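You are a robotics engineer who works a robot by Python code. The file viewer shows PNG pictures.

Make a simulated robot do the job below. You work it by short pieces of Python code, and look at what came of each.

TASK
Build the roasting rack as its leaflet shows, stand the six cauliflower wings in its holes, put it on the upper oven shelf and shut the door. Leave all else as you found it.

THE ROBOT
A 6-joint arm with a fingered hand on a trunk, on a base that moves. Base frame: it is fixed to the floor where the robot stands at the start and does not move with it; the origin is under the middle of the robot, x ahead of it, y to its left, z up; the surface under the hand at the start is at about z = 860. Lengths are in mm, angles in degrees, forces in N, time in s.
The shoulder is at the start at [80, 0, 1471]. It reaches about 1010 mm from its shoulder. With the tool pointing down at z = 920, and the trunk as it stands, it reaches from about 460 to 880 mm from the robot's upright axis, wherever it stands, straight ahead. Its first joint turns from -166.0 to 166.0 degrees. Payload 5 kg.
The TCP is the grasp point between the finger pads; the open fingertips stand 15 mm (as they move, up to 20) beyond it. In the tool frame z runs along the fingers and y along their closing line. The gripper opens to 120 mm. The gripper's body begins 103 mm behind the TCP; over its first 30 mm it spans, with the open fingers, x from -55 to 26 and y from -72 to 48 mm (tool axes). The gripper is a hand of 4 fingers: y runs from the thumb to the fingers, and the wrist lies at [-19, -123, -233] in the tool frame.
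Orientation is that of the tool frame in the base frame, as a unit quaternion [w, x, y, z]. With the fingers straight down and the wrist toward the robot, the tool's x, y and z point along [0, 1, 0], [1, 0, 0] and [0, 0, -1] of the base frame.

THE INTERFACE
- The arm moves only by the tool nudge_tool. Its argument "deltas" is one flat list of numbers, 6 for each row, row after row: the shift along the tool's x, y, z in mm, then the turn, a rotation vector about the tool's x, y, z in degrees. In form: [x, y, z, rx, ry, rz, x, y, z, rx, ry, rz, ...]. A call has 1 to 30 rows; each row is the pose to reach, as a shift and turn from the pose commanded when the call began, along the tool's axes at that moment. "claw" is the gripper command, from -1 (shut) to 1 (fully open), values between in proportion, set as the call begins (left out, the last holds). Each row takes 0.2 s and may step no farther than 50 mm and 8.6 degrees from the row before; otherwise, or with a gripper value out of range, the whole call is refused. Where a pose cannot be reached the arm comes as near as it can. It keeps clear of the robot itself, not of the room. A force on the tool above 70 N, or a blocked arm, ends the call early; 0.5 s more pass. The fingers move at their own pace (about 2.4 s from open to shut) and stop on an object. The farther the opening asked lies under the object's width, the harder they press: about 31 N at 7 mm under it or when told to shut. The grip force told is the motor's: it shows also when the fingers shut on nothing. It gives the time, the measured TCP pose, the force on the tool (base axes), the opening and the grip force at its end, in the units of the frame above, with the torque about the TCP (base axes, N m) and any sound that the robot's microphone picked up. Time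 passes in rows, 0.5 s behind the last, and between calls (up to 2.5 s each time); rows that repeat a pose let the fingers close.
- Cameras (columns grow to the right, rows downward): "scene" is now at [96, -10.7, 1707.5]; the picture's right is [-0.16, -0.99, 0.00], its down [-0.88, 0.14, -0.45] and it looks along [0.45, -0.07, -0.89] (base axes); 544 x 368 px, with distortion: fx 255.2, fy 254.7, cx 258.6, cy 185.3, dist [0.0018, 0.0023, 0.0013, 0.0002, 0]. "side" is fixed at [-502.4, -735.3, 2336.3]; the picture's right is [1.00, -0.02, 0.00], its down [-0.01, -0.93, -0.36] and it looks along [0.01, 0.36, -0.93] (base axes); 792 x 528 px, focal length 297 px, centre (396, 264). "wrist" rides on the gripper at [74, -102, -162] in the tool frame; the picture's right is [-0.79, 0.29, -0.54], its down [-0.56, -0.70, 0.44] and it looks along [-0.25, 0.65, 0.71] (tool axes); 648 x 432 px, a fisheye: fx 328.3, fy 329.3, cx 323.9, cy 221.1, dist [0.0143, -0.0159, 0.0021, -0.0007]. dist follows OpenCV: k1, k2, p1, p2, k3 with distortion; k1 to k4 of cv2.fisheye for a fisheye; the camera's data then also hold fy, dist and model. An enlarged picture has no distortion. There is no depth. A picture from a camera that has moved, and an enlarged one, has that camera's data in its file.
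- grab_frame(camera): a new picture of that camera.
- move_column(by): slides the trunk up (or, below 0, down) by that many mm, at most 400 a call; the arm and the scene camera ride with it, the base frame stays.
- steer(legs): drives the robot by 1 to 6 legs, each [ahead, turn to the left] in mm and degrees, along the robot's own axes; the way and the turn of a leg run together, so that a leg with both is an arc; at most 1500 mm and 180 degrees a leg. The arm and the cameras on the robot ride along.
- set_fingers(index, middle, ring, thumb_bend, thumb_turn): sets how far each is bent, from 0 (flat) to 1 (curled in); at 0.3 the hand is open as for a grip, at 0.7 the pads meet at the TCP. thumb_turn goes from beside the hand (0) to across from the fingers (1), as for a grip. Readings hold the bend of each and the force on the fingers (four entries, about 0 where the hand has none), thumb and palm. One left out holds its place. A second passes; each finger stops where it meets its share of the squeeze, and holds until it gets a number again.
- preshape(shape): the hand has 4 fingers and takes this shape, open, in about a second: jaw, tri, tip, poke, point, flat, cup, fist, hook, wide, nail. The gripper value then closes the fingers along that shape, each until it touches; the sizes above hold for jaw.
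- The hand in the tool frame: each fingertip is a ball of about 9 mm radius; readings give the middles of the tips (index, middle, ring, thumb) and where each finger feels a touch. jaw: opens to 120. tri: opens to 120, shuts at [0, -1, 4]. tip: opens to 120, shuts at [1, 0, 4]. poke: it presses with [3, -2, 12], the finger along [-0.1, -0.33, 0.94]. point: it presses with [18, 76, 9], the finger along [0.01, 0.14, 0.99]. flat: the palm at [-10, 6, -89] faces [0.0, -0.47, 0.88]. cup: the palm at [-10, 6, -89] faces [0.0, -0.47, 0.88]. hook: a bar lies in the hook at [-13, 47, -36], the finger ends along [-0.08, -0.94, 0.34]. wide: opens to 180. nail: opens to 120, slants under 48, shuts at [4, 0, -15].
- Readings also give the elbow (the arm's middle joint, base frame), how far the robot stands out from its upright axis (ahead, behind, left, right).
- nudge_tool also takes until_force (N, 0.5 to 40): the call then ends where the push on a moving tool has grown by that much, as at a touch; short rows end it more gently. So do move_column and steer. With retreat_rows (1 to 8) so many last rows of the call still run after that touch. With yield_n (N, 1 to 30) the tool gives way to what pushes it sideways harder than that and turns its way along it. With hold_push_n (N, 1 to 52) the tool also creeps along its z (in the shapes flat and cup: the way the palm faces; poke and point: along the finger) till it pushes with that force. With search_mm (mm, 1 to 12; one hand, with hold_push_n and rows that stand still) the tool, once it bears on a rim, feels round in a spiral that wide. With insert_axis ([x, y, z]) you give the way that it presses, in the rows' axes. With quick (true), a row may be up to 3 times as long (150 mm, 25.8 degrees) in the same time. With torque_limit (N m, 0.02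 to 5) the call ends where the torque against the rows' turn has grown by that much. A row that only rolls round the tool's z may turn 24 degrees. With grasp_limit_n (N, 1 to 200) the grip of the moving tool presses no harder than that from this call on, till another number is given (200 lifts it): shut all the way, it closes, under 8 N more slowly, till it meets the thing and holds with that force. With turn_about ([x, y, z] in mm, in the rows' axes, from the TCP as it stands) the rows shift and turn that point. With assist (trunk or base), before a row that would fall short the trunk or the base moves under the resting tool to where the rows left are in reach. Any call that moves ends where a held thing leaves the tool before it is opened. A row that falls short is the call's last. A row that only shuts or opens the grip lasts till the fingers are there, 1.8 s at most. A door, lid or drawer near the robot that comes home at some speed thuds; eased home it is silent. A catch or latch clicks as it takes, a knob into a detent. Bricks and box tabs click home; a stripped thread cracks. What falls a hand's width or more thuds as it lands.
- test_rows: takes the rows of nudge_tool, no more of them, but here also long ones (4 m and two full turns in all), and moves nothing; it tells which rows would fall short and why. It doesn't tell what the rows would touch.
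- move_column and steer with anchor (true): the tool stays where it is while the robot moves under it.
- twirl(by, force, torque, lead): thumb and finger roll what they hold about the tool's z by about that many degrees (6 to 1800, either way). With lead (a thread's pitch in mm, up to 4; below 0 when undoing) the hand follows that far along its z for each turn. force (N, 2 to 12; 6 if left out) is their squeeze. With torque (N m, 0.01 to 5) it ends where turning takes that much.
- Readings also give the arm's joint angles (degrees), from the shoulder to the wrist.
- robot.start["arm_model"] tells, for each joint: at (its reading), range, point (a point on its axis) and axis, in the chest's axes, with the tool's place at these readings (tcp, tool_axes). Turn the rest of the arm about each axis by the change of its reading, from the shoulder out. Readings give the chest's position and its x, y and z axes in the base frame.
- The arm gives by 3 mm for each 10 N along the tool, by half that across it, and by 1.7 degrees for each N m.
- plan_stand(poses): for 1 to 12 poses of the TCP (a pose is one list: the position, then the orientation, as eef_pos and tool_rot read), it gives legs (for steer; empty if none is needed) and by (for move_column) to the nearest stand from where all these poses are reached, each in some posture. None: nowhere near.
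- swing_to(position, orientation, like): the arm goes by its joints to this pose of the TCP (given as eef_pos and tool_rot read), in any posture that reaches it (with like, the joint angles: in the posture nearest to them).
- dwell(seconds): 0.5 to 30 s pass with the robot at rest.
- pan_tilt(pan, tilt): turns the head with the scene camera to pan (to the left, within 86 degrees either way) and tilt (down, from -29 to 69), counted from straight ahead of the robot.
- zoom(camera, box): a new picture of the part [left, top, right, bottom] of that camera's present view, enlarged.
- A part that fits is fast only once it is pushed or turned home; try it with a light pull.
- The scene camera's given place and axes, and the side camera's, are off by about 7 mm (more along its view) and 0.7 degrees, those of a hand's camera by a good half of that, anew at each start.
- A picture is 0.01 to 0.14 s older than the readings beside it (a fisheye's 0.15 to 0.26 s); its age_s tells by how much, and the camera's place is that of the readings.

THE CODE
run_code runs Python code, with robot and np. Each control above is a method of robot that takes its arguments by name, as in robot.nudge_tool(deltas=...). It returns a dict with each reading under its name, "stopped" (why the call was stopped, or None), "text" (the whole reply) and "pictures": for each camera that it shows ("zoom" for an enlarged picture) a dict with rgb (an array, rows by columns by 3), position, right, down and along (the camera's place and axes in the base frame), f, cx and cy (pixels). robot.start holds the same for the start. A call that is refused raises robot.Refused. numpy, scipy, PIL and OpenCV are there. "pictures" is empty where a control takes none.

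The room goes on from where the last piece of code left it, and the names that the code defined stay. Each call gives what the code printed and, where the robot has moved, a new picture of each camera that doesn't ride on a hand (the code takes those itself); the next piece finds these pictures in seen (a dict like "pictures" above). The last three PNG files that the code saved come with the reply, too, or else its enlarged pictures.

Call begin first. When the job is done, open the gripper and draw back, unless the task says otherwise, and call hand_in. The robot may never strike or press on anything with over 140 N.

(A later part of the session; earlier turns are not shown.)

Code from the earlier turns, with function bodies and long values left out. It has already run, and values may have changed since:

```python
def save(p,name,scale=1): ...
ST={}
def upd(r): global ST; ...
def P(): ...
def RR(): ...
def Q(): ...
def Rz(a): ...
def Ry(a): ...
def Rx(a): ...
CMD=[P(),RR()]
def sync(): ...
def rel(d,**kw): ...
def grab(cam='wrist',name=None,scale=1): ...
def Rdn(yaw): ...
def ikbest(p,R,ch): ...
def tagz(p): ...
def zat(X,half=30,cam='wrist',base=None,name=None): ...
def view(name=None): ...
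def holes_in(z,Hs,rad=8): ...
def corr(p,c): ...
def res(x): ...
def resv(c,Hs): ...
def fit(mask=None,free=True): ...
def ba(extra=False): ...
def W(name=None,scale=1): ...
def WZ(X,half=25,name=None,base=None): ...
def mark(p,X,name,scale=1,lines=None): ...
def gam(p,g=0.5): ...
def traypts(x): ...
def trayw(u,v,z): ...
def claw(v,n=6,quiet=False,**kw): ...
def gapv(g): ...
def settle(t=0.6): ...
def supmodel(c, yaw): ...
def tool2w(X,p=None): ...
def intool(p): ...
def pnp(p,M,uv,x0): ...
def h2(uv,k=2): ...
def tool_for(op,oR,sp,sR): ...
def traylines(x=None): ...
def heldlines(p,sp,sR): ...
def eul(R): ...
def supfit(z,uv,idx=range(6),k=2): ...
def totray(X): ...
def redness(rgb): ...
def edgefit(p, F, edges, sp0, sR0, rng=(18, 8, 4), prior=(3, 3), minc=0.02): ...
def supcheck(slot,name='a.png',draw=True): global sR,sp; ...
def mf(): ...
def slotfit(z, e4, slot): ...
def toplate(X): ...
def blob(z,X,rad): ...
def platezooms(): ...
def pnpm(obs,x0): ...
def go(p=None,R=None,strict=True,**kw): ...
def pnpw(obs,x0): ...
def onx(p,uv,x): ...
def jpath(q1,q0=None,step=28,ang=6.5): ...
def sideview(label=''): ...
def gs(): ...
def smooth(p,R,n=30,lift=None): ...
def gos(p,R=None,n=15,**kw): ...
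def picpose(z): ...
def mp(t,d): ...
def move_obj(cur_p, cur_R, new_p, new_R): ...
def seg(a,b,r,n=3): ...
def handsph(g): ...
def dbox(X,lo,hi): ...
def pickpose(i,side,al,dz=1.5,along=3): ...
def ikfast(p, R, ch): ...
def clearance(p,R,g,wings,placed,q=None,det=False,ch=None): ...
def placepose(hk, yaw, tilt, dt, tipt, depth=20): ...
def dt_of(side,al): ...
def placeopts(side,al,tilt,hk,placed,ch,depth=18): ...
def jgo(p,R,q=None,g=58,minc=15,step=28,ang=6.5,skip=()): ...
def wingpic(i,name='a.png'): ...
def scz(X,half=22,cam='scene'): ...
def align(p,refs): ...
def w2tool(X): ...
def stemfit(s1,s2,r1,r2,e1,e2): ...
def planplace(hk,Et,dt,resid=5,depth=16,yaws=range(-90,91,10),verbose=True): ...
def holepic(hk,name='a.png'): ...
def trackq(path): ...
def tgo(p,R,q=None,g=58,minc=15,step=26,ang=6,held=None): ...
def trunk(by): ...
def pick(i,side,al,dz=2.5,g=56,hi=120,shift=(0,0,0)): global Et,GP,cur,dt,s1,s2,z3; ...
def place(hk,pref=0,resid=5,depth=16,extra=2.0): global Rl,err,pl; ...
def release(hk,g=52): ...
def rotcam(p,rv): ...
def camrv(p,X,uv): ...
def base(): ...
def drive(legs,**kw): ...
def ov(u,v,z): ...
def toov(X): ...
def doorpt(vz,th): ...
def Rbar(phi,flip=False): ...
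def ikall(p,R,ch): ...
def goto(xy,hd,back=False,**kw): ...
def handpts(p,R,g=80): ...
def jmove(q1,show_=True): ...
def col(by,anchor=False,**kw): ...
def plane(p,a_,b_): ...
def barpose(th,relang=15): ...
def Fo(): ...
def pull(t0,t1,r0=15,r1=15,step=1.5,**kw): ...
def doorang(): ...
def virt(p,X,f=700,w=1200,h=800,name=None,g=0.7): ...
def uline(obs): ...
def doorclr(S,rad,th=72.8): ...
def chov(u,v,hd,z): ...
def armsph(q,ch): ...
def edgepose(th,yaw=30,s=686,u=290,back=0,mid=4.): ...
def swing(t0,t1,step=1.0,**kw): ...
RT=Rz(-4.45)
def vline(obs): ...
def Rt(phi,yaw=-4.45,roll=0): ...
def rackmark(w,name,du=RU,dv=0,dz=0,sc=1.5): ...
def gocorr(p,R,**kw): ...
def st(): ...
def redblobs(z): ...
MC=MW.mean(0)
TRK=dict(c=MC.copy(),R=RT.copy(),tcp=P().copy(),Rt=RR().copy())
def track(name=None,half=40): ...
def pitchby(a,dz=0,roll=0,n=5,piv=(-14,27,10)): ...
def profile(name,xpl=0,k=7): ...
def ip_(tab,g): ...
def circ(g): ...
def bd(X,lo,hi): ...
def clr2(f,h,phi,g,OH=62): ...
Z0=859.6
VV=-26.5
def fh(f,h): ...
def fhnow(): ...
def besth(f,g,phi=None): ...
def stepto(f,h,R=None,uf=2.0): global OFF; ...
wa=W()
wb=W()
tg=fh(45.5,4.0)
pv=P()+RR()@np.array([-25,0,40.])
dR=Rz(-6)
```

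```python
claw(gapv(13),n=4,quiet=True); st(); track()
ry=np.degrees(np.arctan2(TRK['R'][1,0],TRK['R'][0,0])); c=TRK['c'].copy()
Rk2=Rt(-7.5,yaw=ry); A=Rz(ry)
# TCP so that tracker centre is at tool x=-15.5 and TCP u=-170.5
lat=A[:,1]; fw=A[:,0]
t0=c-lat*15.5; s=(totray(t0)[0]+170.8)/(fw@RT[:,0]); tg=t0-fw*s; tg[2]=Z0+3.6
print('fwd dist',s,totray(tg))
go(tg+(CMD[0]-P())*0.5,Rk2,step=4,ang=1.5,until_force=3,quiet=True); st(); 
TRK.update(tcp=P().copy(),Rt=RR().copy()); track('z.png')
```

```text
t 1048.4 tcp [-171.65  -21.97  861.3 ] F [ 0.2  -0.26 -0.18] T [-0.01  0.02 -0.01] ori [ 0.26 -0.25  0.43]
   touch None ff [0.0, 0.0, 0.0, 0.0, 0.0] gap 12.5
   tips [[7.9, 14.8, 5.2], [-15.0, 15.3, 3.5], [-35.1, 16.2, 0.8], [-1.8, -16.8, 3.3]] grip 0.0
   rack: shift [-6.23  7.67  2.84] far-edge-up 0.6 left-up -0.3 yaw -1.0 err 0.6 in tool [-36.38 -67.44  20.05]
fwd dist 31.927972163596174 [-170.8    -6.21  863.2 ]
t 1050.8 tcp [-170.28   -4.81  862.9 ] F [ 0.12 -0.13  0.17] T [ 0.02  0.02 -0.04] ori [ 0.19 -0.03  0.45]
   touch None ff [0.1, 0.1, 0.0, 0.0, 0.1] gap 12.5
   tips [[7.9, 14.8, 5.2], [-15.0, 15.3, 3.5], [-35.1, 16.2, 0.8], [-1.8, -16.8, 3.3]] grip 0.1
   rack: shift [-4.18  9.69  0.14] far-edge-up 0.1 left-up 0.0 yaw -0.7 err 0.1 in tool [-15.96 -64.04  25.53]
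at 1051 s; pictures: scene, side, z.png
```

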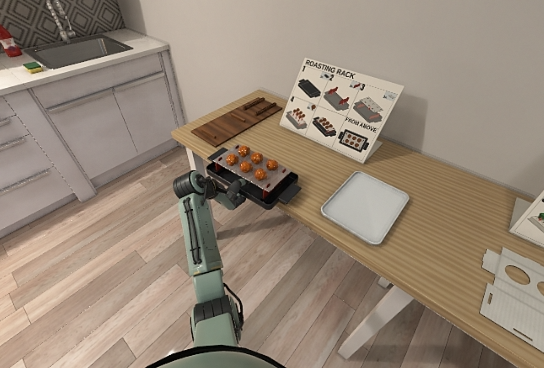

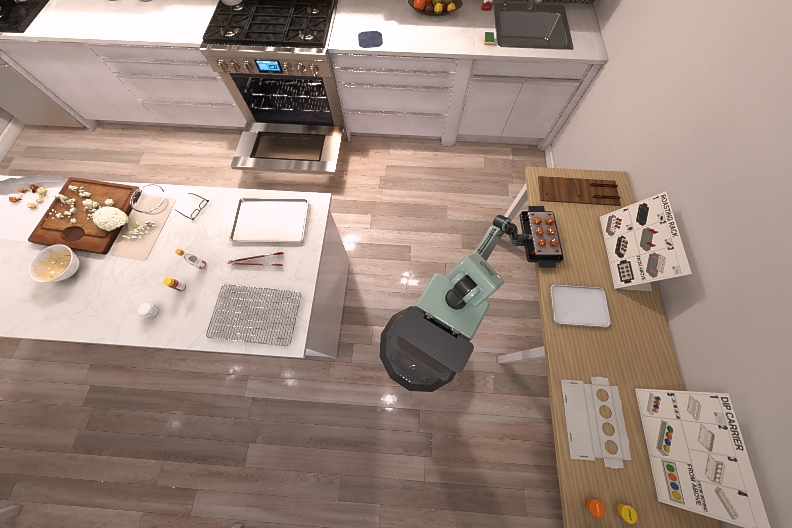

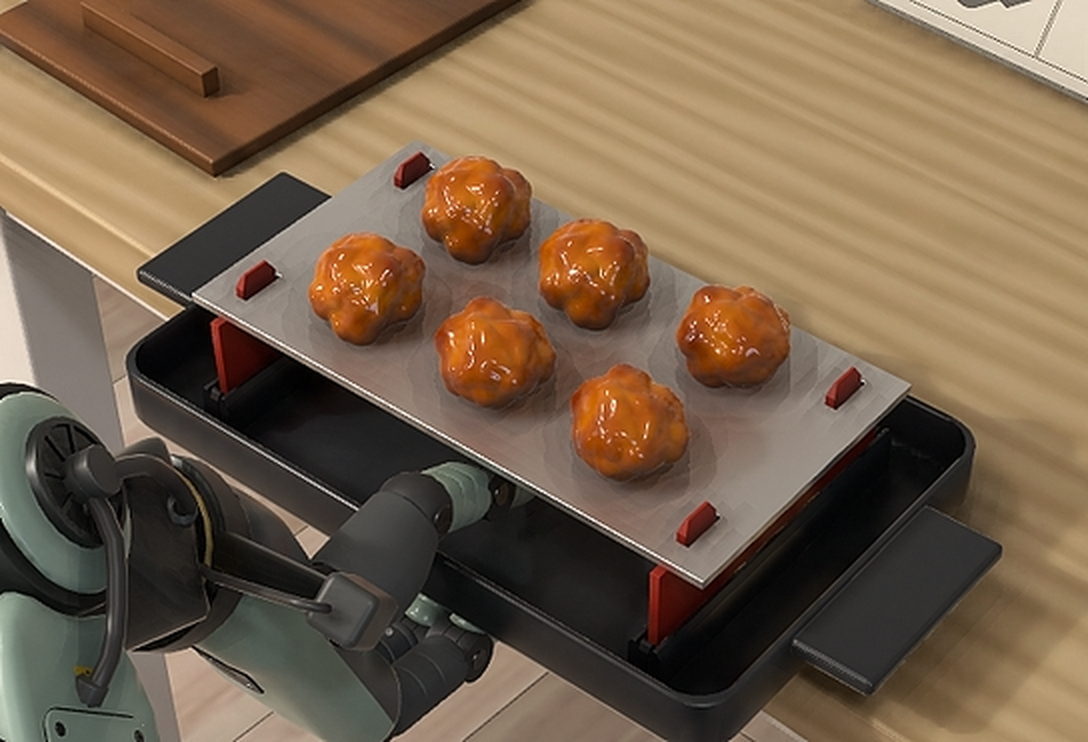

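```python
claw(-1,n=6,quiet=True,grasp_limit_n=24); st(); track()
def pitchby(a,dz=0,roll=0,n=5,piv=(0,0,0),yaw=0):
    pv=CMD[0]+CMD[1]@np.array(piv,float); f_=CMD[1][:,2]; A=Rz(np.degrees(np.arctan2(f_[1],f_[0]))); dR=A@Rz(yaw)@Ry(-a)@Rx(roll)@A.T
    return gos(pv+dR@(CMD[0]-pv)+[0,0,dz],dR@CMD[1],n=n,quiet=True)
pitchby(1.5,dz=18,n=12); st(); track()
for i in range(3):
    settle(5); st(); track('z.png')
```

```text
t 1053.2 tcp [-169.93   -5.39  863.4 ] F [ 1.45 -2.13  0.16] T [-0.16  0.05  0.01] ori [-0.08  0.01  0.64]
   touch [[7.0, 3.0, 3.8], [-15.0, 2.6, 3.1], [-35.7, 3.8, 0.1], [0.0, -0.9, 3.0]] ff [12.2, 6.7, 2.9, 0.0, 21.5] gap 1.9
   tips [[6.9, 9.2, 3.9], [-15.4, 10.1, 3.6], [-35.7, 11.3, 0.5], [0.9, -7.9, 1.4]] grip 24.1
   rack: shift [-5.98  8.19  2.12] far-edge-up 0.2 left-up -0.3 yaw -0.8 err 0.1 in tool [-14.79 -65.32  23.12]
t 1056.3 tcp [-171.02   -4.27  875.8 ] F [  0.1    0.23 -17.11] T [-0.28  0.72  0.03] ori [-0.53  1.48  0.55]
   touch [[8.8, 6.0, 4.8], [-13.3, 5.8, 5.1], [-34.4, 6.3, 0.2], [1.3, -19.8, -49.7]] ff [18.6, 10.8, 6.1, 0.0, 20.4] gap 2.3
   tips [[8.3, 12.1, 5.5], [-12.8, 12.5, 5.3], [-34.5, 11.6, 0.9], [0.8, -5.5, 1.6]] grip 23.9
   rack: shift [-2.6   7.89  9.93] far-edge-up -2.9 left-up -0.5 yaw -2.2 err 0.1 in tool [-12.78 -61.42  28.01]
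t 1062.0 tcp [-170.2   -3.3  877.3] F [ -0.08  -0.08 -17.24] T [-0.34  0.7   0.  ] ori [-0.53  1.25  0.32]
   touch [[14.3, 5.4, 5.2], [-13.6, 5.6, 4.3], [-36.0, 5.6, -0.1], [1.3, -19.8, -50.5]] ff [16.3, 13.5, 6.4, 0.2, 19.8] gap 2.8
   tips [[14.1, 10.8, 4.6], [-12.8, 12.5, 5.3], [-35.8, 13.0, 0.0], [0.9, -5.1, 1.8]] grip 24.0
   rack: shift [-2.67  4.91 10.59] far-edge-up -3.0 left-up 0.6 yaw -4.0 err 0.6 in tool [ -9.03 -60.29  27.18]
t 1068.2 tcp [-170.42   -3.02  877.4 ] F [  0.05   0.48 -16.51] T [-0.24  0.53  0.06] ori [-0.49  1.02  0.66]
   touch [[8.4, 8.5, 5.8], [-15.2, 7.0, 4.8], [-36.3, 7.1, 0.1], [0.3, 4.5, 1.0]] ff [16.2, 12.7, 4.7, 0.0, 18.8] gap 3.4
   tips [[9.0, 13.4, 5.3], [-15.3, 14.1, 4.5], [-35.6, 14.5, 0.1], [-0.1, -3.7, 0.9]] grip 23.7
   rack: shift [-3.85  5.1   9.49] far-edge-up -3.8 left-up -0.3 yaw -4.1 err 0.1 in tool [ -8.83 -58.87  26.67]
t 1073.8 tcp [-170.31   -3.11  877.4 ] F [  0.11  -0.25 -16.34] T [-0.25  0.54  0.01] ori [-0.45  1.2   0.6 ]
   touch [[8.8, 7.6, 5.2], [-14.5, 6.5, 4.5], [-37.4, 7.3, 0.5], [-1.0, 3.8, 1.8]] ff [15.3, 13.2, 2.9, 0.1, 16.3] gap 3.0
   tips [[9.3, 14.3, 6.0], [-15.3, 14.1, 4.5], [-36.8, 14.3, -0.2], [-0.9, -4.4, 1.5]] grip 23.9
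   rack: shift [-3.35  5.83  8.93] far-edge-up -3.9 left-up -0.2 yaw -4.2 err 0.0 in tool [ -9.71 -58.46  27.  ]
at 1074 s; pictures: scene, side, z.png
```

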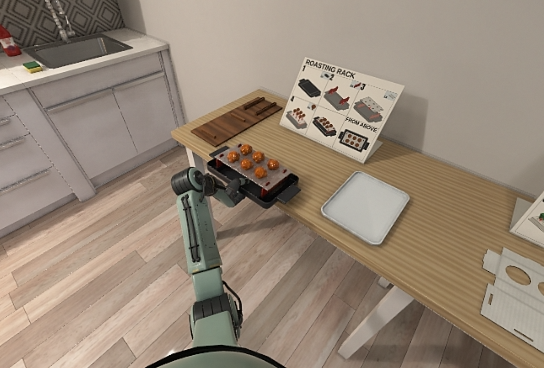

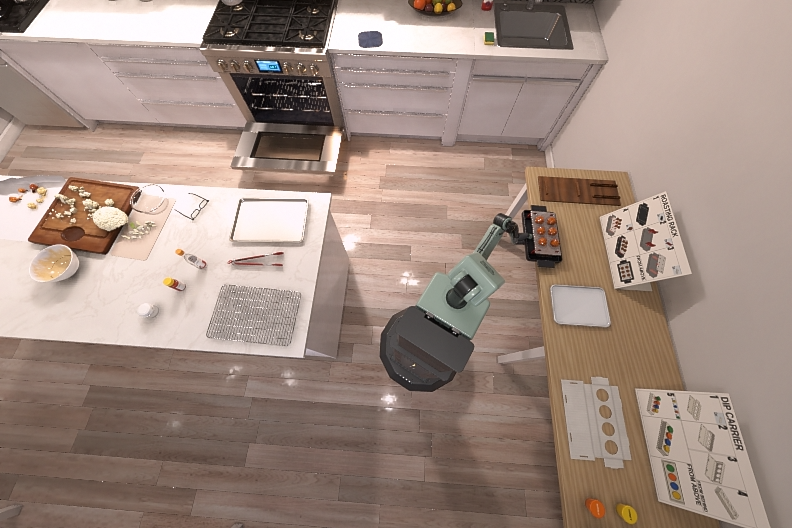

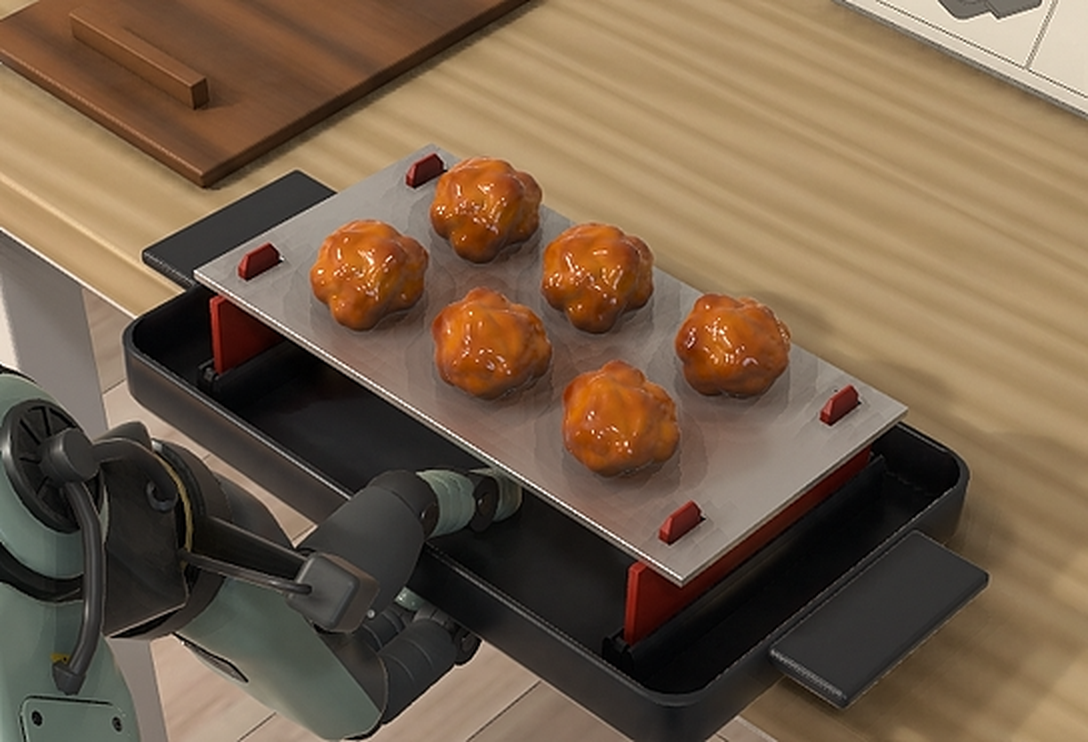

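```python
pitchby(-1.5,dz=-17,n=10); st(); track()
def samp(n=6,t=0.5):
    for i in range(n):
        settle(t); T=ST.get('touch'); print('  ',ST['t'],'x',[tp_[0] for tp_ in ST['fingertips']],'y',[tp_[1] for tp_ in ST['fingertips']],'ff',[ST['finger forces'][k] for k in (0,1,2,4)],'F',(mf()@RT).round(1),'th z',T[3][2] if T and T[3] else None)
samp()
print(ST['bend'])
```

```text
t 1076.6 tcp [-170.12   -5.5   866.1 ] F [ 0.94  0.65 -5.67] T [-0.05 -0.03 -0.04] ori [ 0.19 -0.15  0.34]
   touch [[7.5, 4.6, 4.3], [-15.3, 5.5, 4.1], [-37.7, 6.2, -1.1], [-1.0, 0.4, 3.0]] ff [11.8, 10.2, 1.3, 0.1, 18.2] gap 2.5
   tips [[8.3, 10.9, 5.5], [-16.3, 12.2, 5.8], [-37.0, 12.9, 0.0], [-1.8, -7.0, 1.4]] grip 24.1
   rack: shift [-7.11  6.6   2.18] far-edge-up 0.2 left-up -0.2 yaw -4.2 err 0.1 in tool [-13.83 -62.43  22.57]
   1077.1 x [8.3, -16.3, -37.0, -1.8] y [10.9, 12.2, 12.9, -7.0] ff [11.8, 10.1, 1.3, 18.3] F [ 0.8  1.2 -4.8] th z 2.6
   1077.6 x [8.3, -16.3, -37.0, -1.8] y [10.9, 12.2, 12.9, -7.0] ff [11.7, 9.9, 1.4, 18.3] F [ 0.9  1.6 -4.7] th z 2.7
   1078.1 x [8.3, -16.3, -37.0, -1.8] y [10.9, 12.2, 12.9, -7.0] ff [11.7, 10.1, 1.3, 18.3] F [ 1.   1.1 -4.7] th z 2.8
   1078.7 x [8.3, -16.3, -37.0, -1.8] y [10.9, 12.2, 12.9, -7.0] ff [11.7, 10.1, 1.4, 18.3] F [ 0.8  1.4 -4.7] th z 2.8
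   1079.2 x [8.3, -16.3, -37.0, -1.8] y [10.9, 12.2, 12.9, -7.0] ff [11.8, 10.1, 1.3, 18.3] F [ 1.   0.8 -4.8] th z 3.0
   1079.7 x [8.3, -16.3, -37.0, -1.8] y [10.9, 12.2, 12.9, -7.0] ff [11.9, 10.1, 1.3, 18.1] F [ 0.8  1.2 -4.7] th z 3.1
[0.68, 0.68, 0.68, 0.71, 1.0]
at 1080 s; pictures: scene, side, 1322_zoom.png
```

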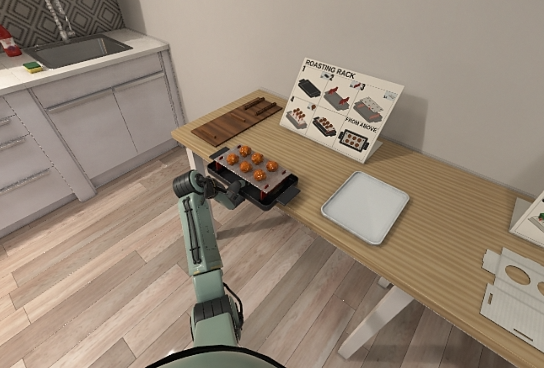

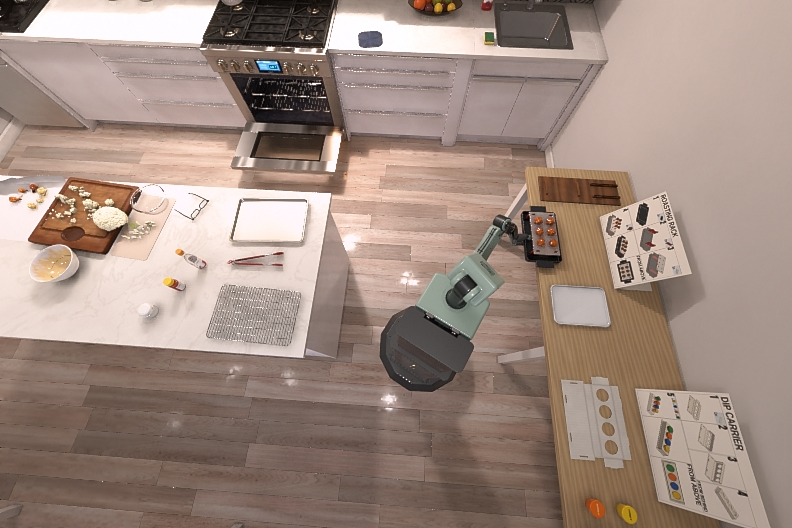

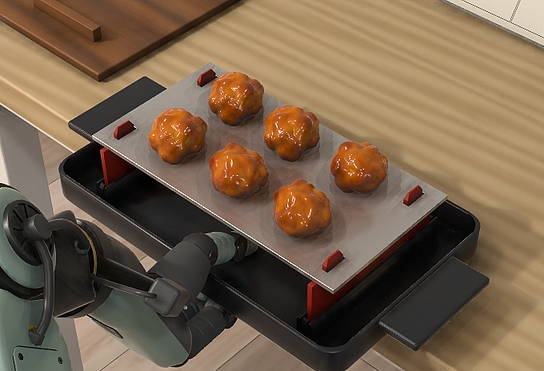

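```python
gos(CMD[0]+[0,0,-2.5],n=3,quiet=True)
claw(gapv(13),n=4,quiet=True,grasp_limit_n=6); st(); track()
def recenter(xc,ut=-171.0,h=3.6,phi=-7.5):
    ry=np.degrees(np.arctan2(TRK['R'][1,0],TRK['R'][0,0])); c=TRK['c'].copy()
    A=Rz(ry); lat=A[:,1]; fw=A[:,0]
    t0=c+lat*xc; s=(totray(t0)[0]-ut)/(fw@RT[:,0]); tg=t0-fw*s; tg[2]=Z0+h
    go(tg+(CMD[0]-P())*0.5,Rt(phi,yaw=ry),step=4,ang=1.5,until_force=3,quiet=True); st(); TRK.update(tcp=P().copy(),Rt=RR().copy()); track()
recenter(-21)
r=upd(robot.set_fingers(index=.71,middle=.71,ring=.71,thumb_bend=.72,thumb_turn=1.0)); st(); print(ST['bend'],ST['shape'])
settle(2); st(); print(ST['bend']); track('z.png')
```

```text
t 1083.7 tcp [-170.26   -5.11  863.8 ] F [-0.12  0.02  0.02] T [-0.01 -0.01  0.03] ori [ 0.37 -0.19  0.38]
   touch None ff [0.0, 0.0, 0.0, 0.0, 0.0] gap 13.5
   tips [[8.1, 16.2, 5.6], [-14.3, 15.3, 4.7], [-35.6, 16.2, -0.3], [0.1, -17.1, 3.3]] grip 0.1
   rack: shift [-6.43  7.12  1.38] far-edge-up -0.1 left-up -0.1 yaw -4.1 err 0.0 in tool [-14.07 -63.96  23.25]
t 1085.3 tcp [-172.23  -10.68  862.2 ] F [-0.08 -0.26 -0.1 ] T [ 0.   -0.03  0.  ] ori [ 0.16 -0.09  0.32]
   touch None ff [0.1, 0.0, 0.1, 0.0, 0.0] gap 13.5
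   tips [[8.1, 16.2, 5.6], [-13.0, 15.7, 4.6], [-35.6, 16.2, -0.3], [0.1, -17.1, 3.3]] grip 0.0
   rack: shift [-6.6   6.92  1.54] far-edge-up -0.1 left-up -0.2 yaw -4.1 err 0.1 in tool [-20.87 -65.92  23.98]
t 1087.2 tcp [-171.85   -7.84  863.  ] F [0.63 0.69 0.14] T [-0.09  0.    0.02] ori [0.03 0.13 0.21]
   touch [[7.6, 2.5, 2.7], [-13.7, 1.5, 3.4], [-34.3, 2.7, -2.4], [0.2, -2.6, 3.2]] ff [2.5, 2.5, 1.9, 0.0, 6.7] gap 5.4
   tips [[7.2, 8.5, 4.2], [-14.3, 10.3, 3.9], [-34.8, 10.2, -0.9], [-0.2, -10.0, 2.5]] grip 6.4
[0.7, 0.7, 0.7, 0.69, 1.0] fingers
t 1089.8 tcp [-171.85   -7.84  863.  ] F [ 1.19  0.41 -0.38] T [-0.09  0.01 -0.04] ori [0.04 0.02 0.33]
   touch [[7.0, 2.0, 3.4], [-14.4, 2.0, 3.2], [-35.3, 3.2, -1.9], [0.2, -1.3, 4.3]] ff [2.5, 2.5, 1.9, 0.1, 6.6] gap 5.4
   tips [[7.2, 8.5, 4.2], [-14.3, 10.3, 3.9], [-34.8, 10.2, -0.9], [-0.2, -10.0, 2.5]] grip 7.0
[0.7, 0.7, 0.7, 0.69, 1.0]
   rack: shift [-7.34  6.29  2.53] far-edge-up 0.1 left-up -0.2 yaw -4.2 err 0.2 in tool [-17.29 -66.05  22.66]
at 1090 s; pictures: scene, side, z.png
```

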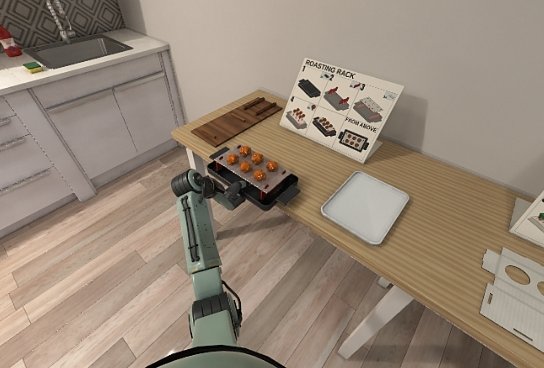

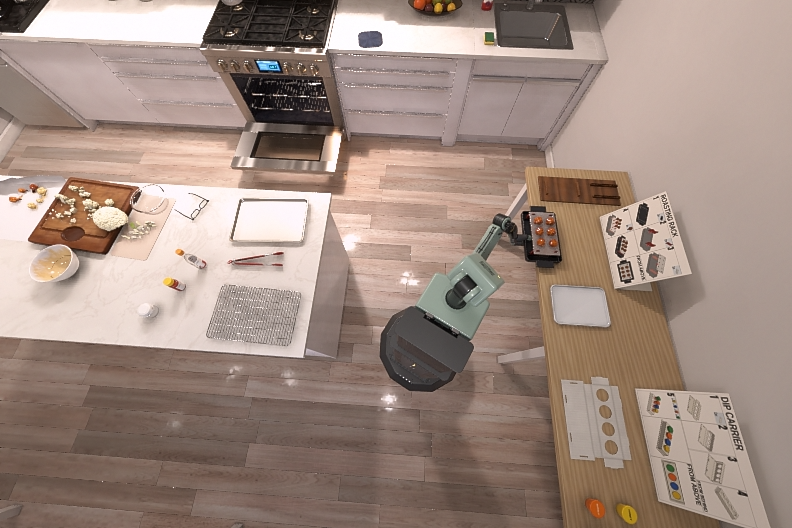

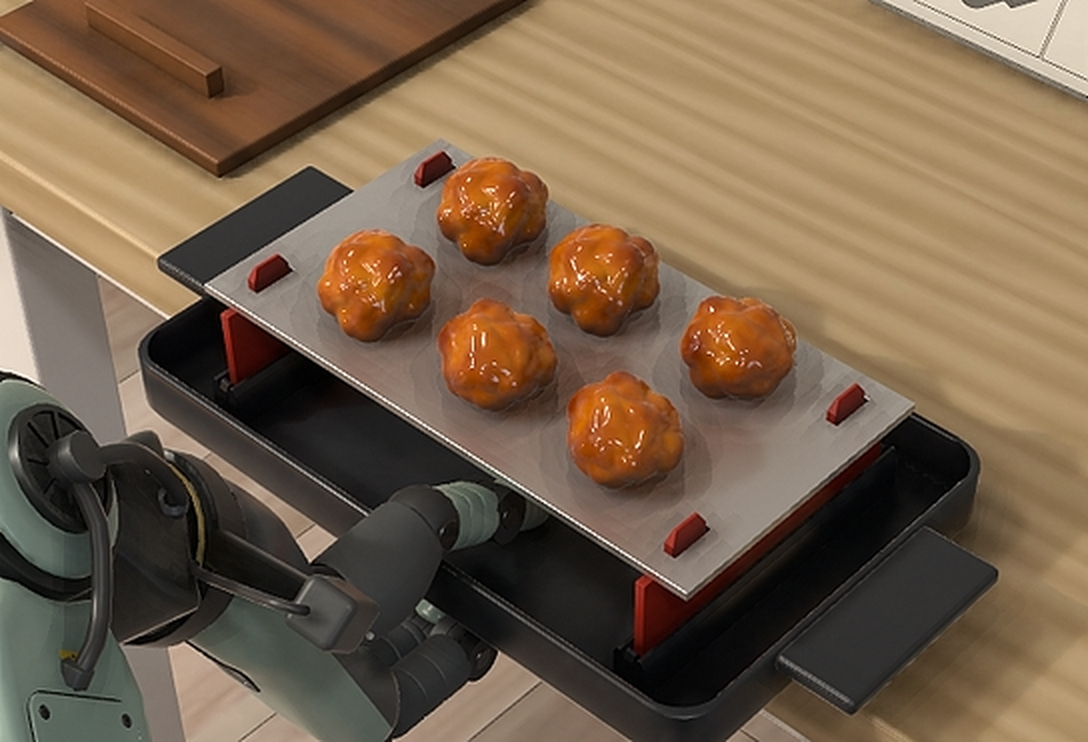

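```python
for i in range(4):
    pitchby(1.0,dz=4,n=4); st(); track('z.png')
```

```text
t 1091.3 tcp [-170.77   -8.76  865.1 ] F [ 0.42  1.59 -6.49] T [-0.12  0.02  0.03] ori [-0.22  0.03  0.29]
   touch [[6.5, 4.2, 4.4], [-14.2, 4.0, 3.7], [-36.1, 4.7, -0.9], [0.0, 0.2, 3.1]] ff [3.1, 3.6, 3.4, 0.1, 3.7] gap 5.5
   tips [[7.6, 10.4, 3.5], [-13.8, 11.6, 5.6], [-35.7, 10.4, -0.4], [0.3, -7.4, 2.6]] grip 7.1
   rack: shift [-7.07  6.84  1.78] far-edge-up 0.0 left-up -0.2 yaw -4.1 err 0.1 in tool [-18.52 -62.81  23.31]
t 1093.2 tcp [-172.72   -8.21  867.9 ] F [ -1.27   0.2  -12.05] T [-0.13  0.07  0.05] ori [-0.23  0.17  0.57]
   touch [[8.7, 7.4, 4.6], [-14.0, 7.3, 5.0], [-37.4, 8.1, 0.0], [1.3, 4.2, 1.6]] ff [4.3, 4.1, 4.0, 0.0, 1.1] gap 6.1
   tips [[8.5, 14.6, 5.9], [-14.6, 15.5, 5.9], [-36.9, 14.1, 2.0], [0.8, -4.9, 1.2]] grip 6.2
   rack: shift [-5.73  7.63  1.25] far-edge-up 0.0 left-up -0.1 yaw -4.3 err 0.0 in tool [-18.55 -59.48  27.95]
t 1094.8 tcp [-170.63   -9.25  871.6 ] F [ -0.61  -0.14 -12.44] T [-0.19  0.12 -0.02] ori [-0.15  0.42  0.63]
   touch [[7.6, 8.3, 5.7], [-13.6, 7.5, 4.2], [-36.1, 9.1, 1.2], [1.9, -18.3, -49.0]] ff [4.8, 4.8, 4.5, 0.0, 1.6] gap 6.4
   tips [[8.5, 14.6, 5.9], [-14.6, 15.5, 5.9], [-36.9, 14.1, 2.0], [0.8, -4.9, 1.2]] grip 8.3
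   rack: shift [-3.2   7.52  3.21] far-edge-up -1.2 left-up -0.2 yaw -4.3 err 0.1 in tool [-19.52 -57.39  29.35]
t 1096.6 tcp [-170.21   -8.32  875.3 ] F [ -1.3   -0.38 -13.41] T [-0.18  0.16  0.05] ori [-0.37  0.73  0.63]
   touch [[7.9, 11.9, 6.1], [-14.2, 11.7, 6.7], [-37.6, 10.4, 0.7], [2.0, -16.9, -47.8]] ff [4.8, 5.2, 4.4, 0.0, 2.0] gap 8.6
   tips [[7.6, 17.6, 5.8], [-14.5, 18.0, 6.8], [-36.5, 17.8, 2.4], [0.7, -4.0, 1.8]] grip 8.3
   rack: shift [-2.48  7.43  4.4 ] far-edge-up -1.6 left-up -0.1 yaw -4.4 err 0.1 in tool [-18.3  -54.62  30.5 ]
at 1097 s; pictures: scene, side, z.png
```

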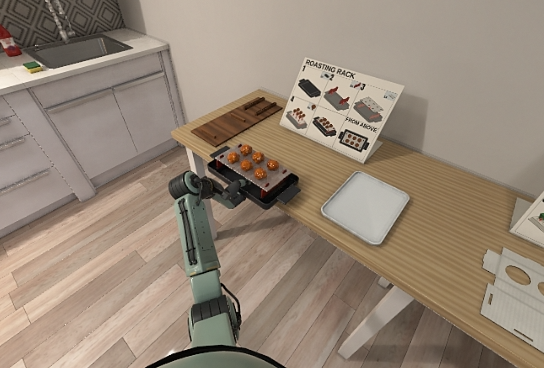

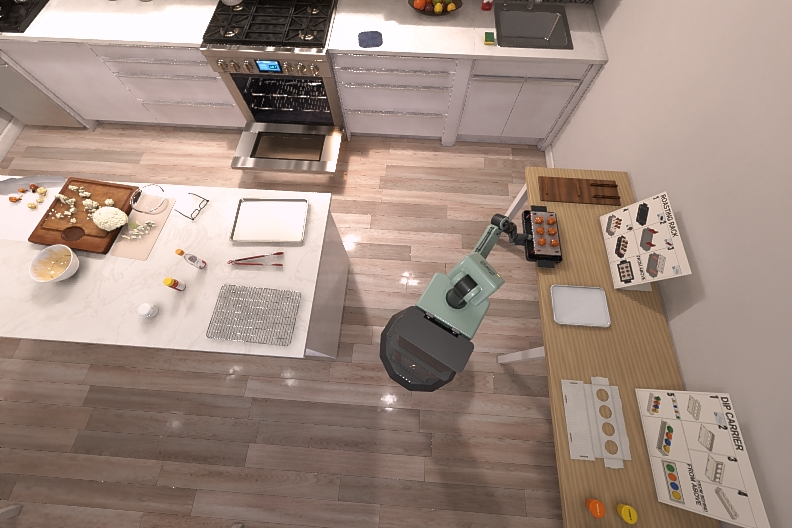

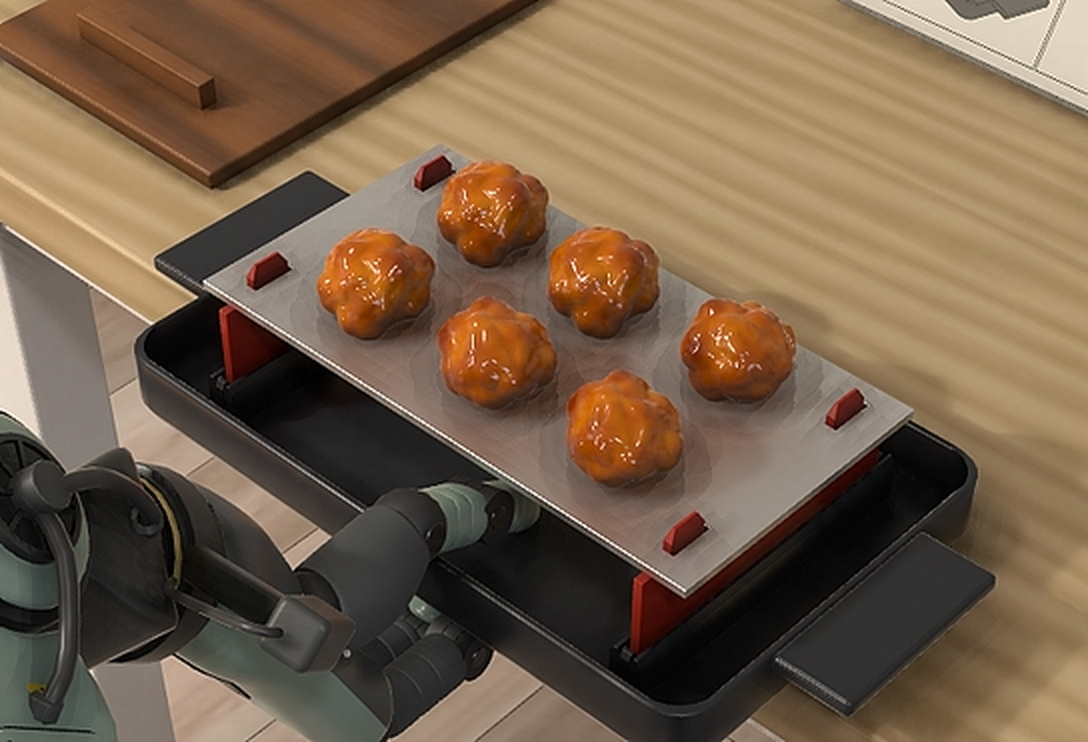

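```python
pitchby(-4,dz=-16,n=10); st(); track()
upd(robot.nudge_tool(deltas=[0.]*6,grasp_limit_n=26))
r=upd(robot.set_fingers(index=.74,middle=.74,ring=.74,thumb_bend=.76,thumb_turn=1.0)); settle(1.5); st(); print(ST['bend'],ST['shape'])
samp(3); track('z.png')
```

```text
Traceback (most recent call last):
  File "code185", line 1, in <module>
    pitchby(-4,dz=-16,n=10); st(); track()
    ~~~~~~~^^^^^^^^^^^^^^^^
  File "code181", line 4, in pitchby
    return gos(pv+dR@(CMD[0]-pv)+[0,0,dz],dR@CMD[1],n=n,quiet=True)
  File "code61", line 10, in gos
    if r['stopped'] and 'until_force' not in kw: raise Exception(r['stopped'])
                                                 ^^^^^^^^^^^^^^^^^^^^^^^^^^^^^
Exception: stopped in row 6: the held thing left the tool; the commanded pose is now the measured one
at 1098 s; pictures: scene, side
```

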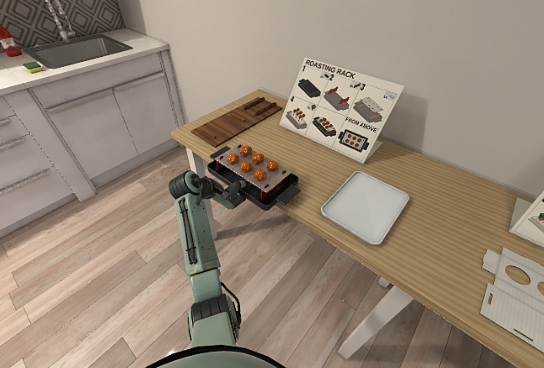

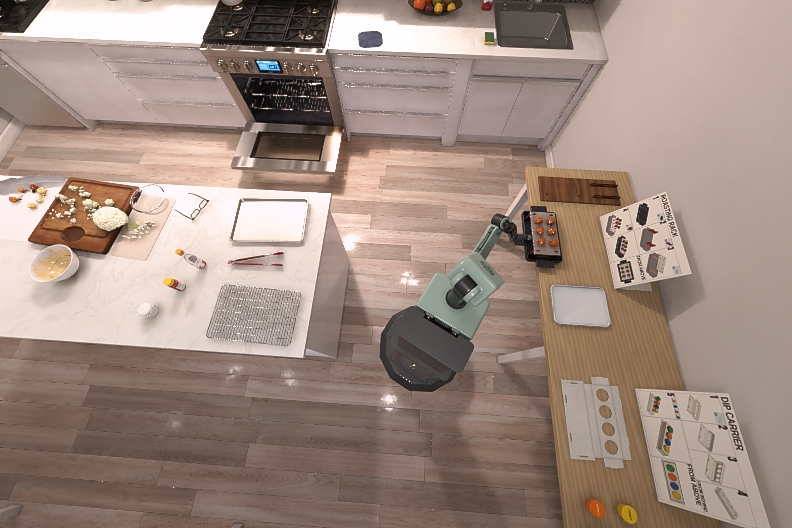

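```python
st(); track('z.png'); print(fhnow(), np.degrees(np.arcsin(RR()[2,2])))
```

```text
t 1098.6 tcp [-170.76   -8.96  870.8 ] F [ 0.4   0.42 -6.13] T [-0.07  0.01  0.02] ori [ 0.01 -0.11  0.11]
   touch [[8.0, 9.9, 5.8], [-14.7, 10.1, 5.4], [-38.5, 9.9, 1.7], [2.8, -14.3, -48.7]] ff [2.1, 1.9, 1.8, 0.0, 0.4] gap 7.3
   tips [[7.6, 17.6, 5.8], [-15.4, 18.2, 7.2], [-38.3, 17.9, 1.6], [1.4, -2.0, 2.0]] grip 3.2
   rack: shift [-4.39  7.15  2.62] far-edge-up 0.5 left-up -0.2 yaw -4.9 err 0.7 in tool [-18.87 -57.53  28.22]
[44.4 -9.  11.2] -4.863735053864588
at 1099 s; pictures: scene, side, z.png
```

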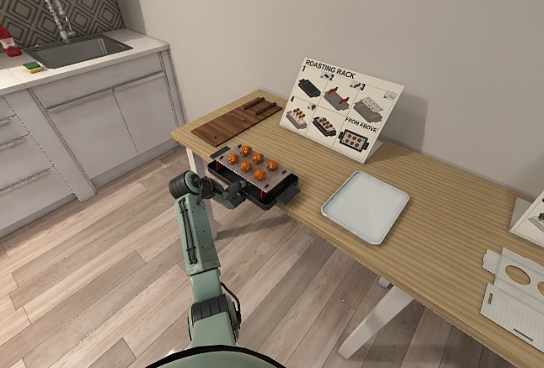

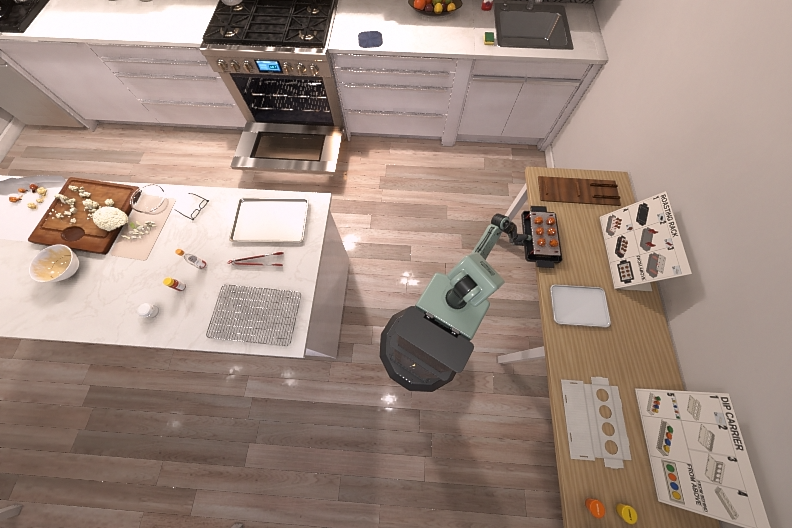

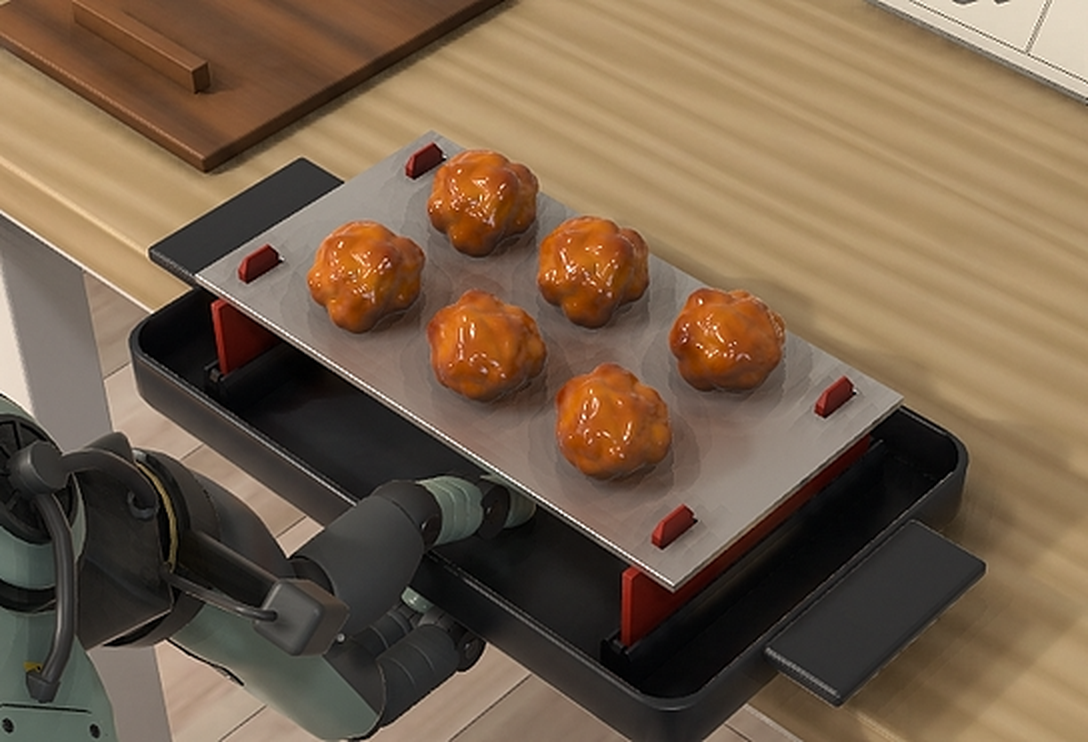

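```python
sync()
upd(robot.set_fingers(thumb_bend=.665)); settle(1.0); print(ST['fingertips'])
go(fh(44.4,4.5)+RT@np.array([0,-9-VV,0]),Rt(-7.5),step=2,ang=1,quiet=True); st()
claw(gapv(13),n=4,quiet=True,grasp_limit_n=26); st(); TRK.update(tcp=P().copy(),Rt=RR().copy()); track()
recenter(-23,ut=-170.5,h=3.3)
r=upd(robot.set_fingers(index=.74,middle=.74,ring=.74,thumb_bend=.76,thumb_turn=1.0)); settle(1.5); st(); print(ST['bend'],ST['shape'])
samp(3); track('z.png')
```

```text
[[7.3, 18.9, 7.2], [-14.0, 18.7, 7.1], [-38.6, 18.7, 1.6], [1.0, -15.3, 3.9]]
t 1102.4 tcp [-171.43   -8.01  865.  ] F [ 0.03  0.2  -0.08] T [-0.    0.02  0.03] ori [ 0.24 -0.43  0.01]
   touch None ff [0.0, 0.1, 0.0, 0.0, 0.0] gap 19.8
   tips [[7.9, 18.4, 6.8], [-15.2, 17.9, 6.2], [-37.5, 17.7, 1.6], [1.0, -15.3, 3.9]] grip 0.1
t 1103.8 tcp [-171.53   -8.02  865.  ] F [-0.05  0.41  0.03] T [ 0.01 -0.01  0.02] ori [ 0.25 -0.21  0.24]
   touch None ff [0.0, 0.1, 0.0, 0.0, 0.0] gap 11.5
   tips [[7.7, 15.0, 5.1], [-15.9, 15.2, 4.3], [-34.1, 15.1, 0.1], [1.0, -15.3, 3.9]] grip 0.1
   rack: shift [-3.98  7.67  1.8 ] far-edge-up 0.1 left-up -0.2 yaw -4.6 err 0.3 in tool [-19.29 -63.56  26.16]
t 1105.0 tcp [-171.03  -10.59  863.1 ] F [-0.07 -0.3   0.29] T [ 0.02 -0.01  0.04] ori [ 0.25 -0.21  0.35]
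   touch None ff [0.0, 0.0, 0.0, 0.0, 0.0] gap 11.6
   tips [[7.7, 15.0, 5.1], [-15.9, 15.2, 4.3], [-34.1, 15.1, 0.1], [1.0, -15.3, 3.9]] grip 0.0
   rack: shift [-4.21  7.6   1.89] far-edge-up -0.0 left-up -0.2 yaw -4.5 err 0.1 in tool [-21.81 -65.42  25.19]
t 1108.8 tcp [-171.19  -12.41  862.2 ] F [ 1.97 -1.85 -4.44] T [-0.48  0.03 -0.04] ori [-0.71  0.11 -0.05]
   touch [[5.5, 2.3, 0.9], [-12.5, 2.3, 0.4], [-35.5, 3.3, -3.3], [1.3, -1.9, 2.5]] ff [10.1, 11.2, 11.1, 0.0, 23.1] gap 3.4
   tips [[5.8, 8.8, 2.0], [-13.3, 7.7, 1.2], [-35.3, 9.2, -3.4], [0.8, -9.3, 3.2]] grip 28.1
[0.71, 0.71, 0.71, 0.69, 1.0] fingers
   1109.3 x [5.8, -13.3, -35.3, 0.8] y [8.8, 7.7, 9.2, -9.3] ff [10.0, 11.4, 11.1, 23.1] F [ 1.3 -1.8 -4.5] th z 3.3
   1109.8 x [5.8, -13.3, -35.3, 0.8] y [8.8, 7.7, 9.2, -9.3] ff [10.3, 11.4, 11.1, 23.0] F [ 1.4 -1.8 -4.4] th z 3.2
   1110.3 x [5.8, -13.3, -35.3, 0.8] y [8.8, 7.7, 9.2, -9.3] ff [10.1, 11.3, 11.0, 23.1] F [ 1.6 -1.7 -4.4] th z 3.4
   rack: shift [-4.16  7.74  1.66] far-edge-up -0.0 left-up -0.2 yaw -4.5 err 0.0 in tool [-23.01 -66.61  24.72]
at 1110 s; pictures: scene, side, z.png
```

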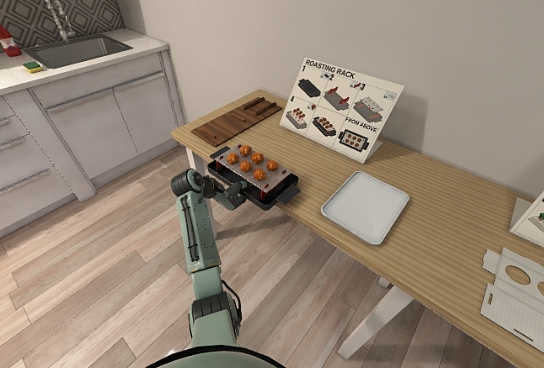

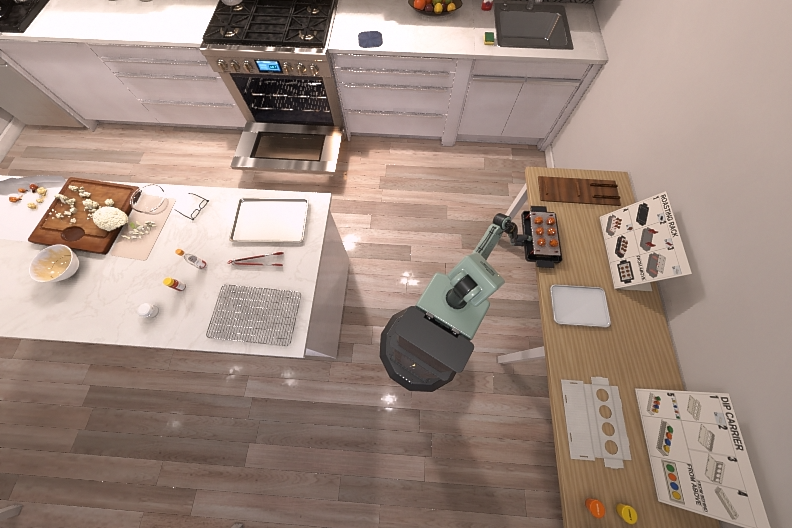

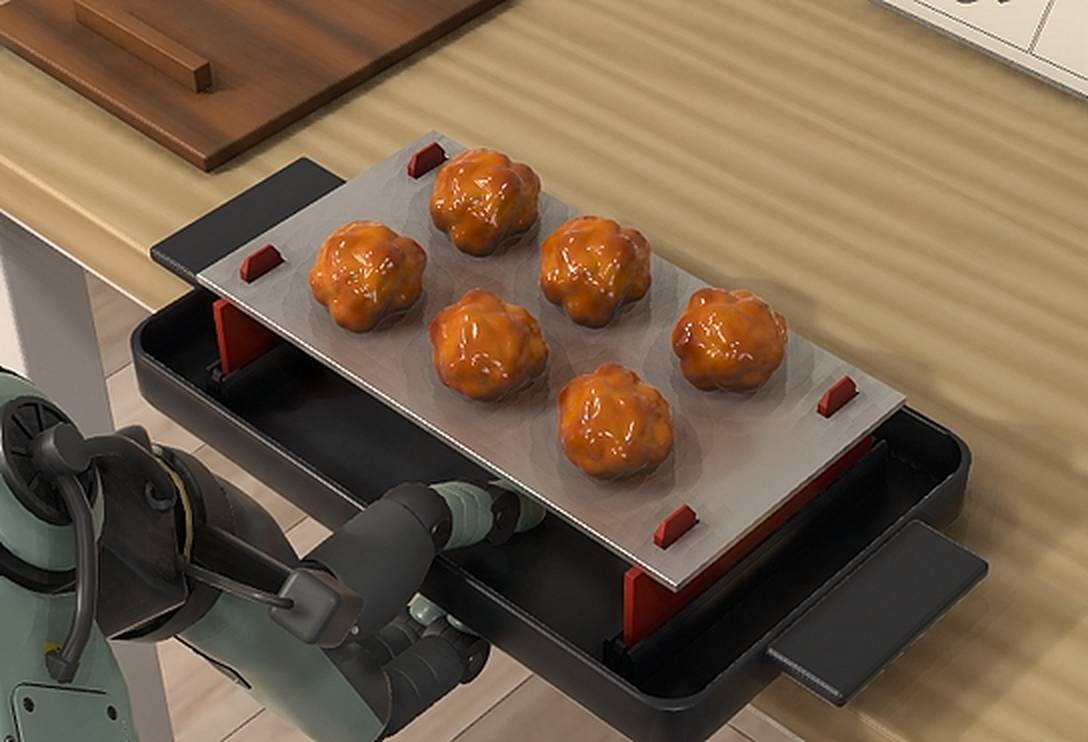

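```python
pitchby(1.5,dz=10,n=8); st(); track()
pitchby(1.5,dz=10,n=8); st(); track()
for i in range(3):
    samp(2,2.5); track('z.png')
```

```text
t 1113.1 tcp [-169.21  -12.05  869.8 ] F [ -0.28   0.12 -15.43] T [-0.58  0.57  0.07] ori [-0.72  0.97  0.23]
   touch [[6.1, 4.4, 2.0], [-14.0, 4.5, 1.1], [-36.8, 4.9, -1.4], [0.1, 1.0, 3.3]] ff [12.3, 12.6, 11.1, 0.1, 22.1] gap 3.5
   tips [[5.6, 10.9, 2.7], [-14.2, 10.5, 1.8], [-36.2, 9.6, -2.2], [0.7, -6.2, 2.1]] grip 28.7
   rack: shift [-2.58  7.    6.37] far-edge-up -0.7 left-up 0.7 yaw -5.3 err 0.6 in tool [-21.71 -63.42  25.55]
t 1115.8 tcp [-171.2   -12.31  883.4 ] F [  0.08   0.15 -17.01] T [-0.3   0.65  0.02] ori [0.11 0.03 0.02]
   touch [[6.0, 7.8, 2.1], [-13.6, 4.8, 0.3], [-35.7, 2.8, -3.6], [1.6, -19.2, -49.7]] ff [14.9, 13.5, 8.2, 0.0, 21.4] gap 3.6
   tips [[5.9, 13.0, 3.0], [-14.2, 11.3, 2.0], [-37.0, 8.8, -2.1], [1.2, -5.2, 1.5]] grip 29.3
   rack: shift [-4.17 -3.45 19.86] far-edge-up -0.5 left-up 6.7 yaw -7.6 err 0.0 in tool [-12.51 -61.89  28.59]
   1118.3 x [5.9, -14.2, -37.0, 1.2] y [13.0, 11.3, 8.8, -5.2] ff [14.9, 13.3, 8.3, 21.4] F [ -0.1   0.  -17. ] th z -49.6
   1120.8 x [5.9, -14.2, -37.0, 1.2] y [13.0, 11.3, 8.8, -5.2] ff [14.9, 13.5, 8.2, 21.3] F [  0.    0.1 -17.2] th z -50.3
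   rack: shift [-3.94 -3.71 20.26] far-edge-up 0.1 left-up 6.7 yaw -8.0 err 0.7 in tool [-12.35 -62.4   28.78]
   1123.3 x [5.9, -14.2, -37.0, 1.2] y [13.0, 11.3, 8.8, -5.2] ff [14.9, 13.4, 8.2, 21.3] F [  0.1  -0.1 -17. ] th z -49.9
   1125.8 x [6.1, -14.2, -37.0, 1.2] y [13.8, 11.3, 8.8, -5.2] ff [14.9, 13.3, 8.3, 21.4] F [  0.   0. -17.] th z -50.2
   rack: shift [-3.81 -3.65 20.13] far-edge-up -0.1 left-up 6.7 yaw -7.9 err 0.5 in tool [-12.41 -62.28  28.91]
   1128.3 x [6.1, -14.2, -37.0, 1.2] y [13.8, 11.3, 8.8, -4.3] ff [14.9, 13.4, 8.2, 21.4] F [ -0.1   0.  -17.1] th z -50.5
   1130.8 x [6.1, -14.2, -37.0, 1.2] y [13.8, 11.3, 8.8, -4.3] ff [14.9, 13.4, 8.3, 21.4] F [ -0.    0.  -16.9] th z -50.2
   rack: shift [-3.76 -3.53 19.97] far-edge-up -0.1 left-up 6.8 yaw -7.9 err 0.6 in tool [-12.53 -62.13  28.98]
at 1131 s; pictures: scene, side, z.png
```

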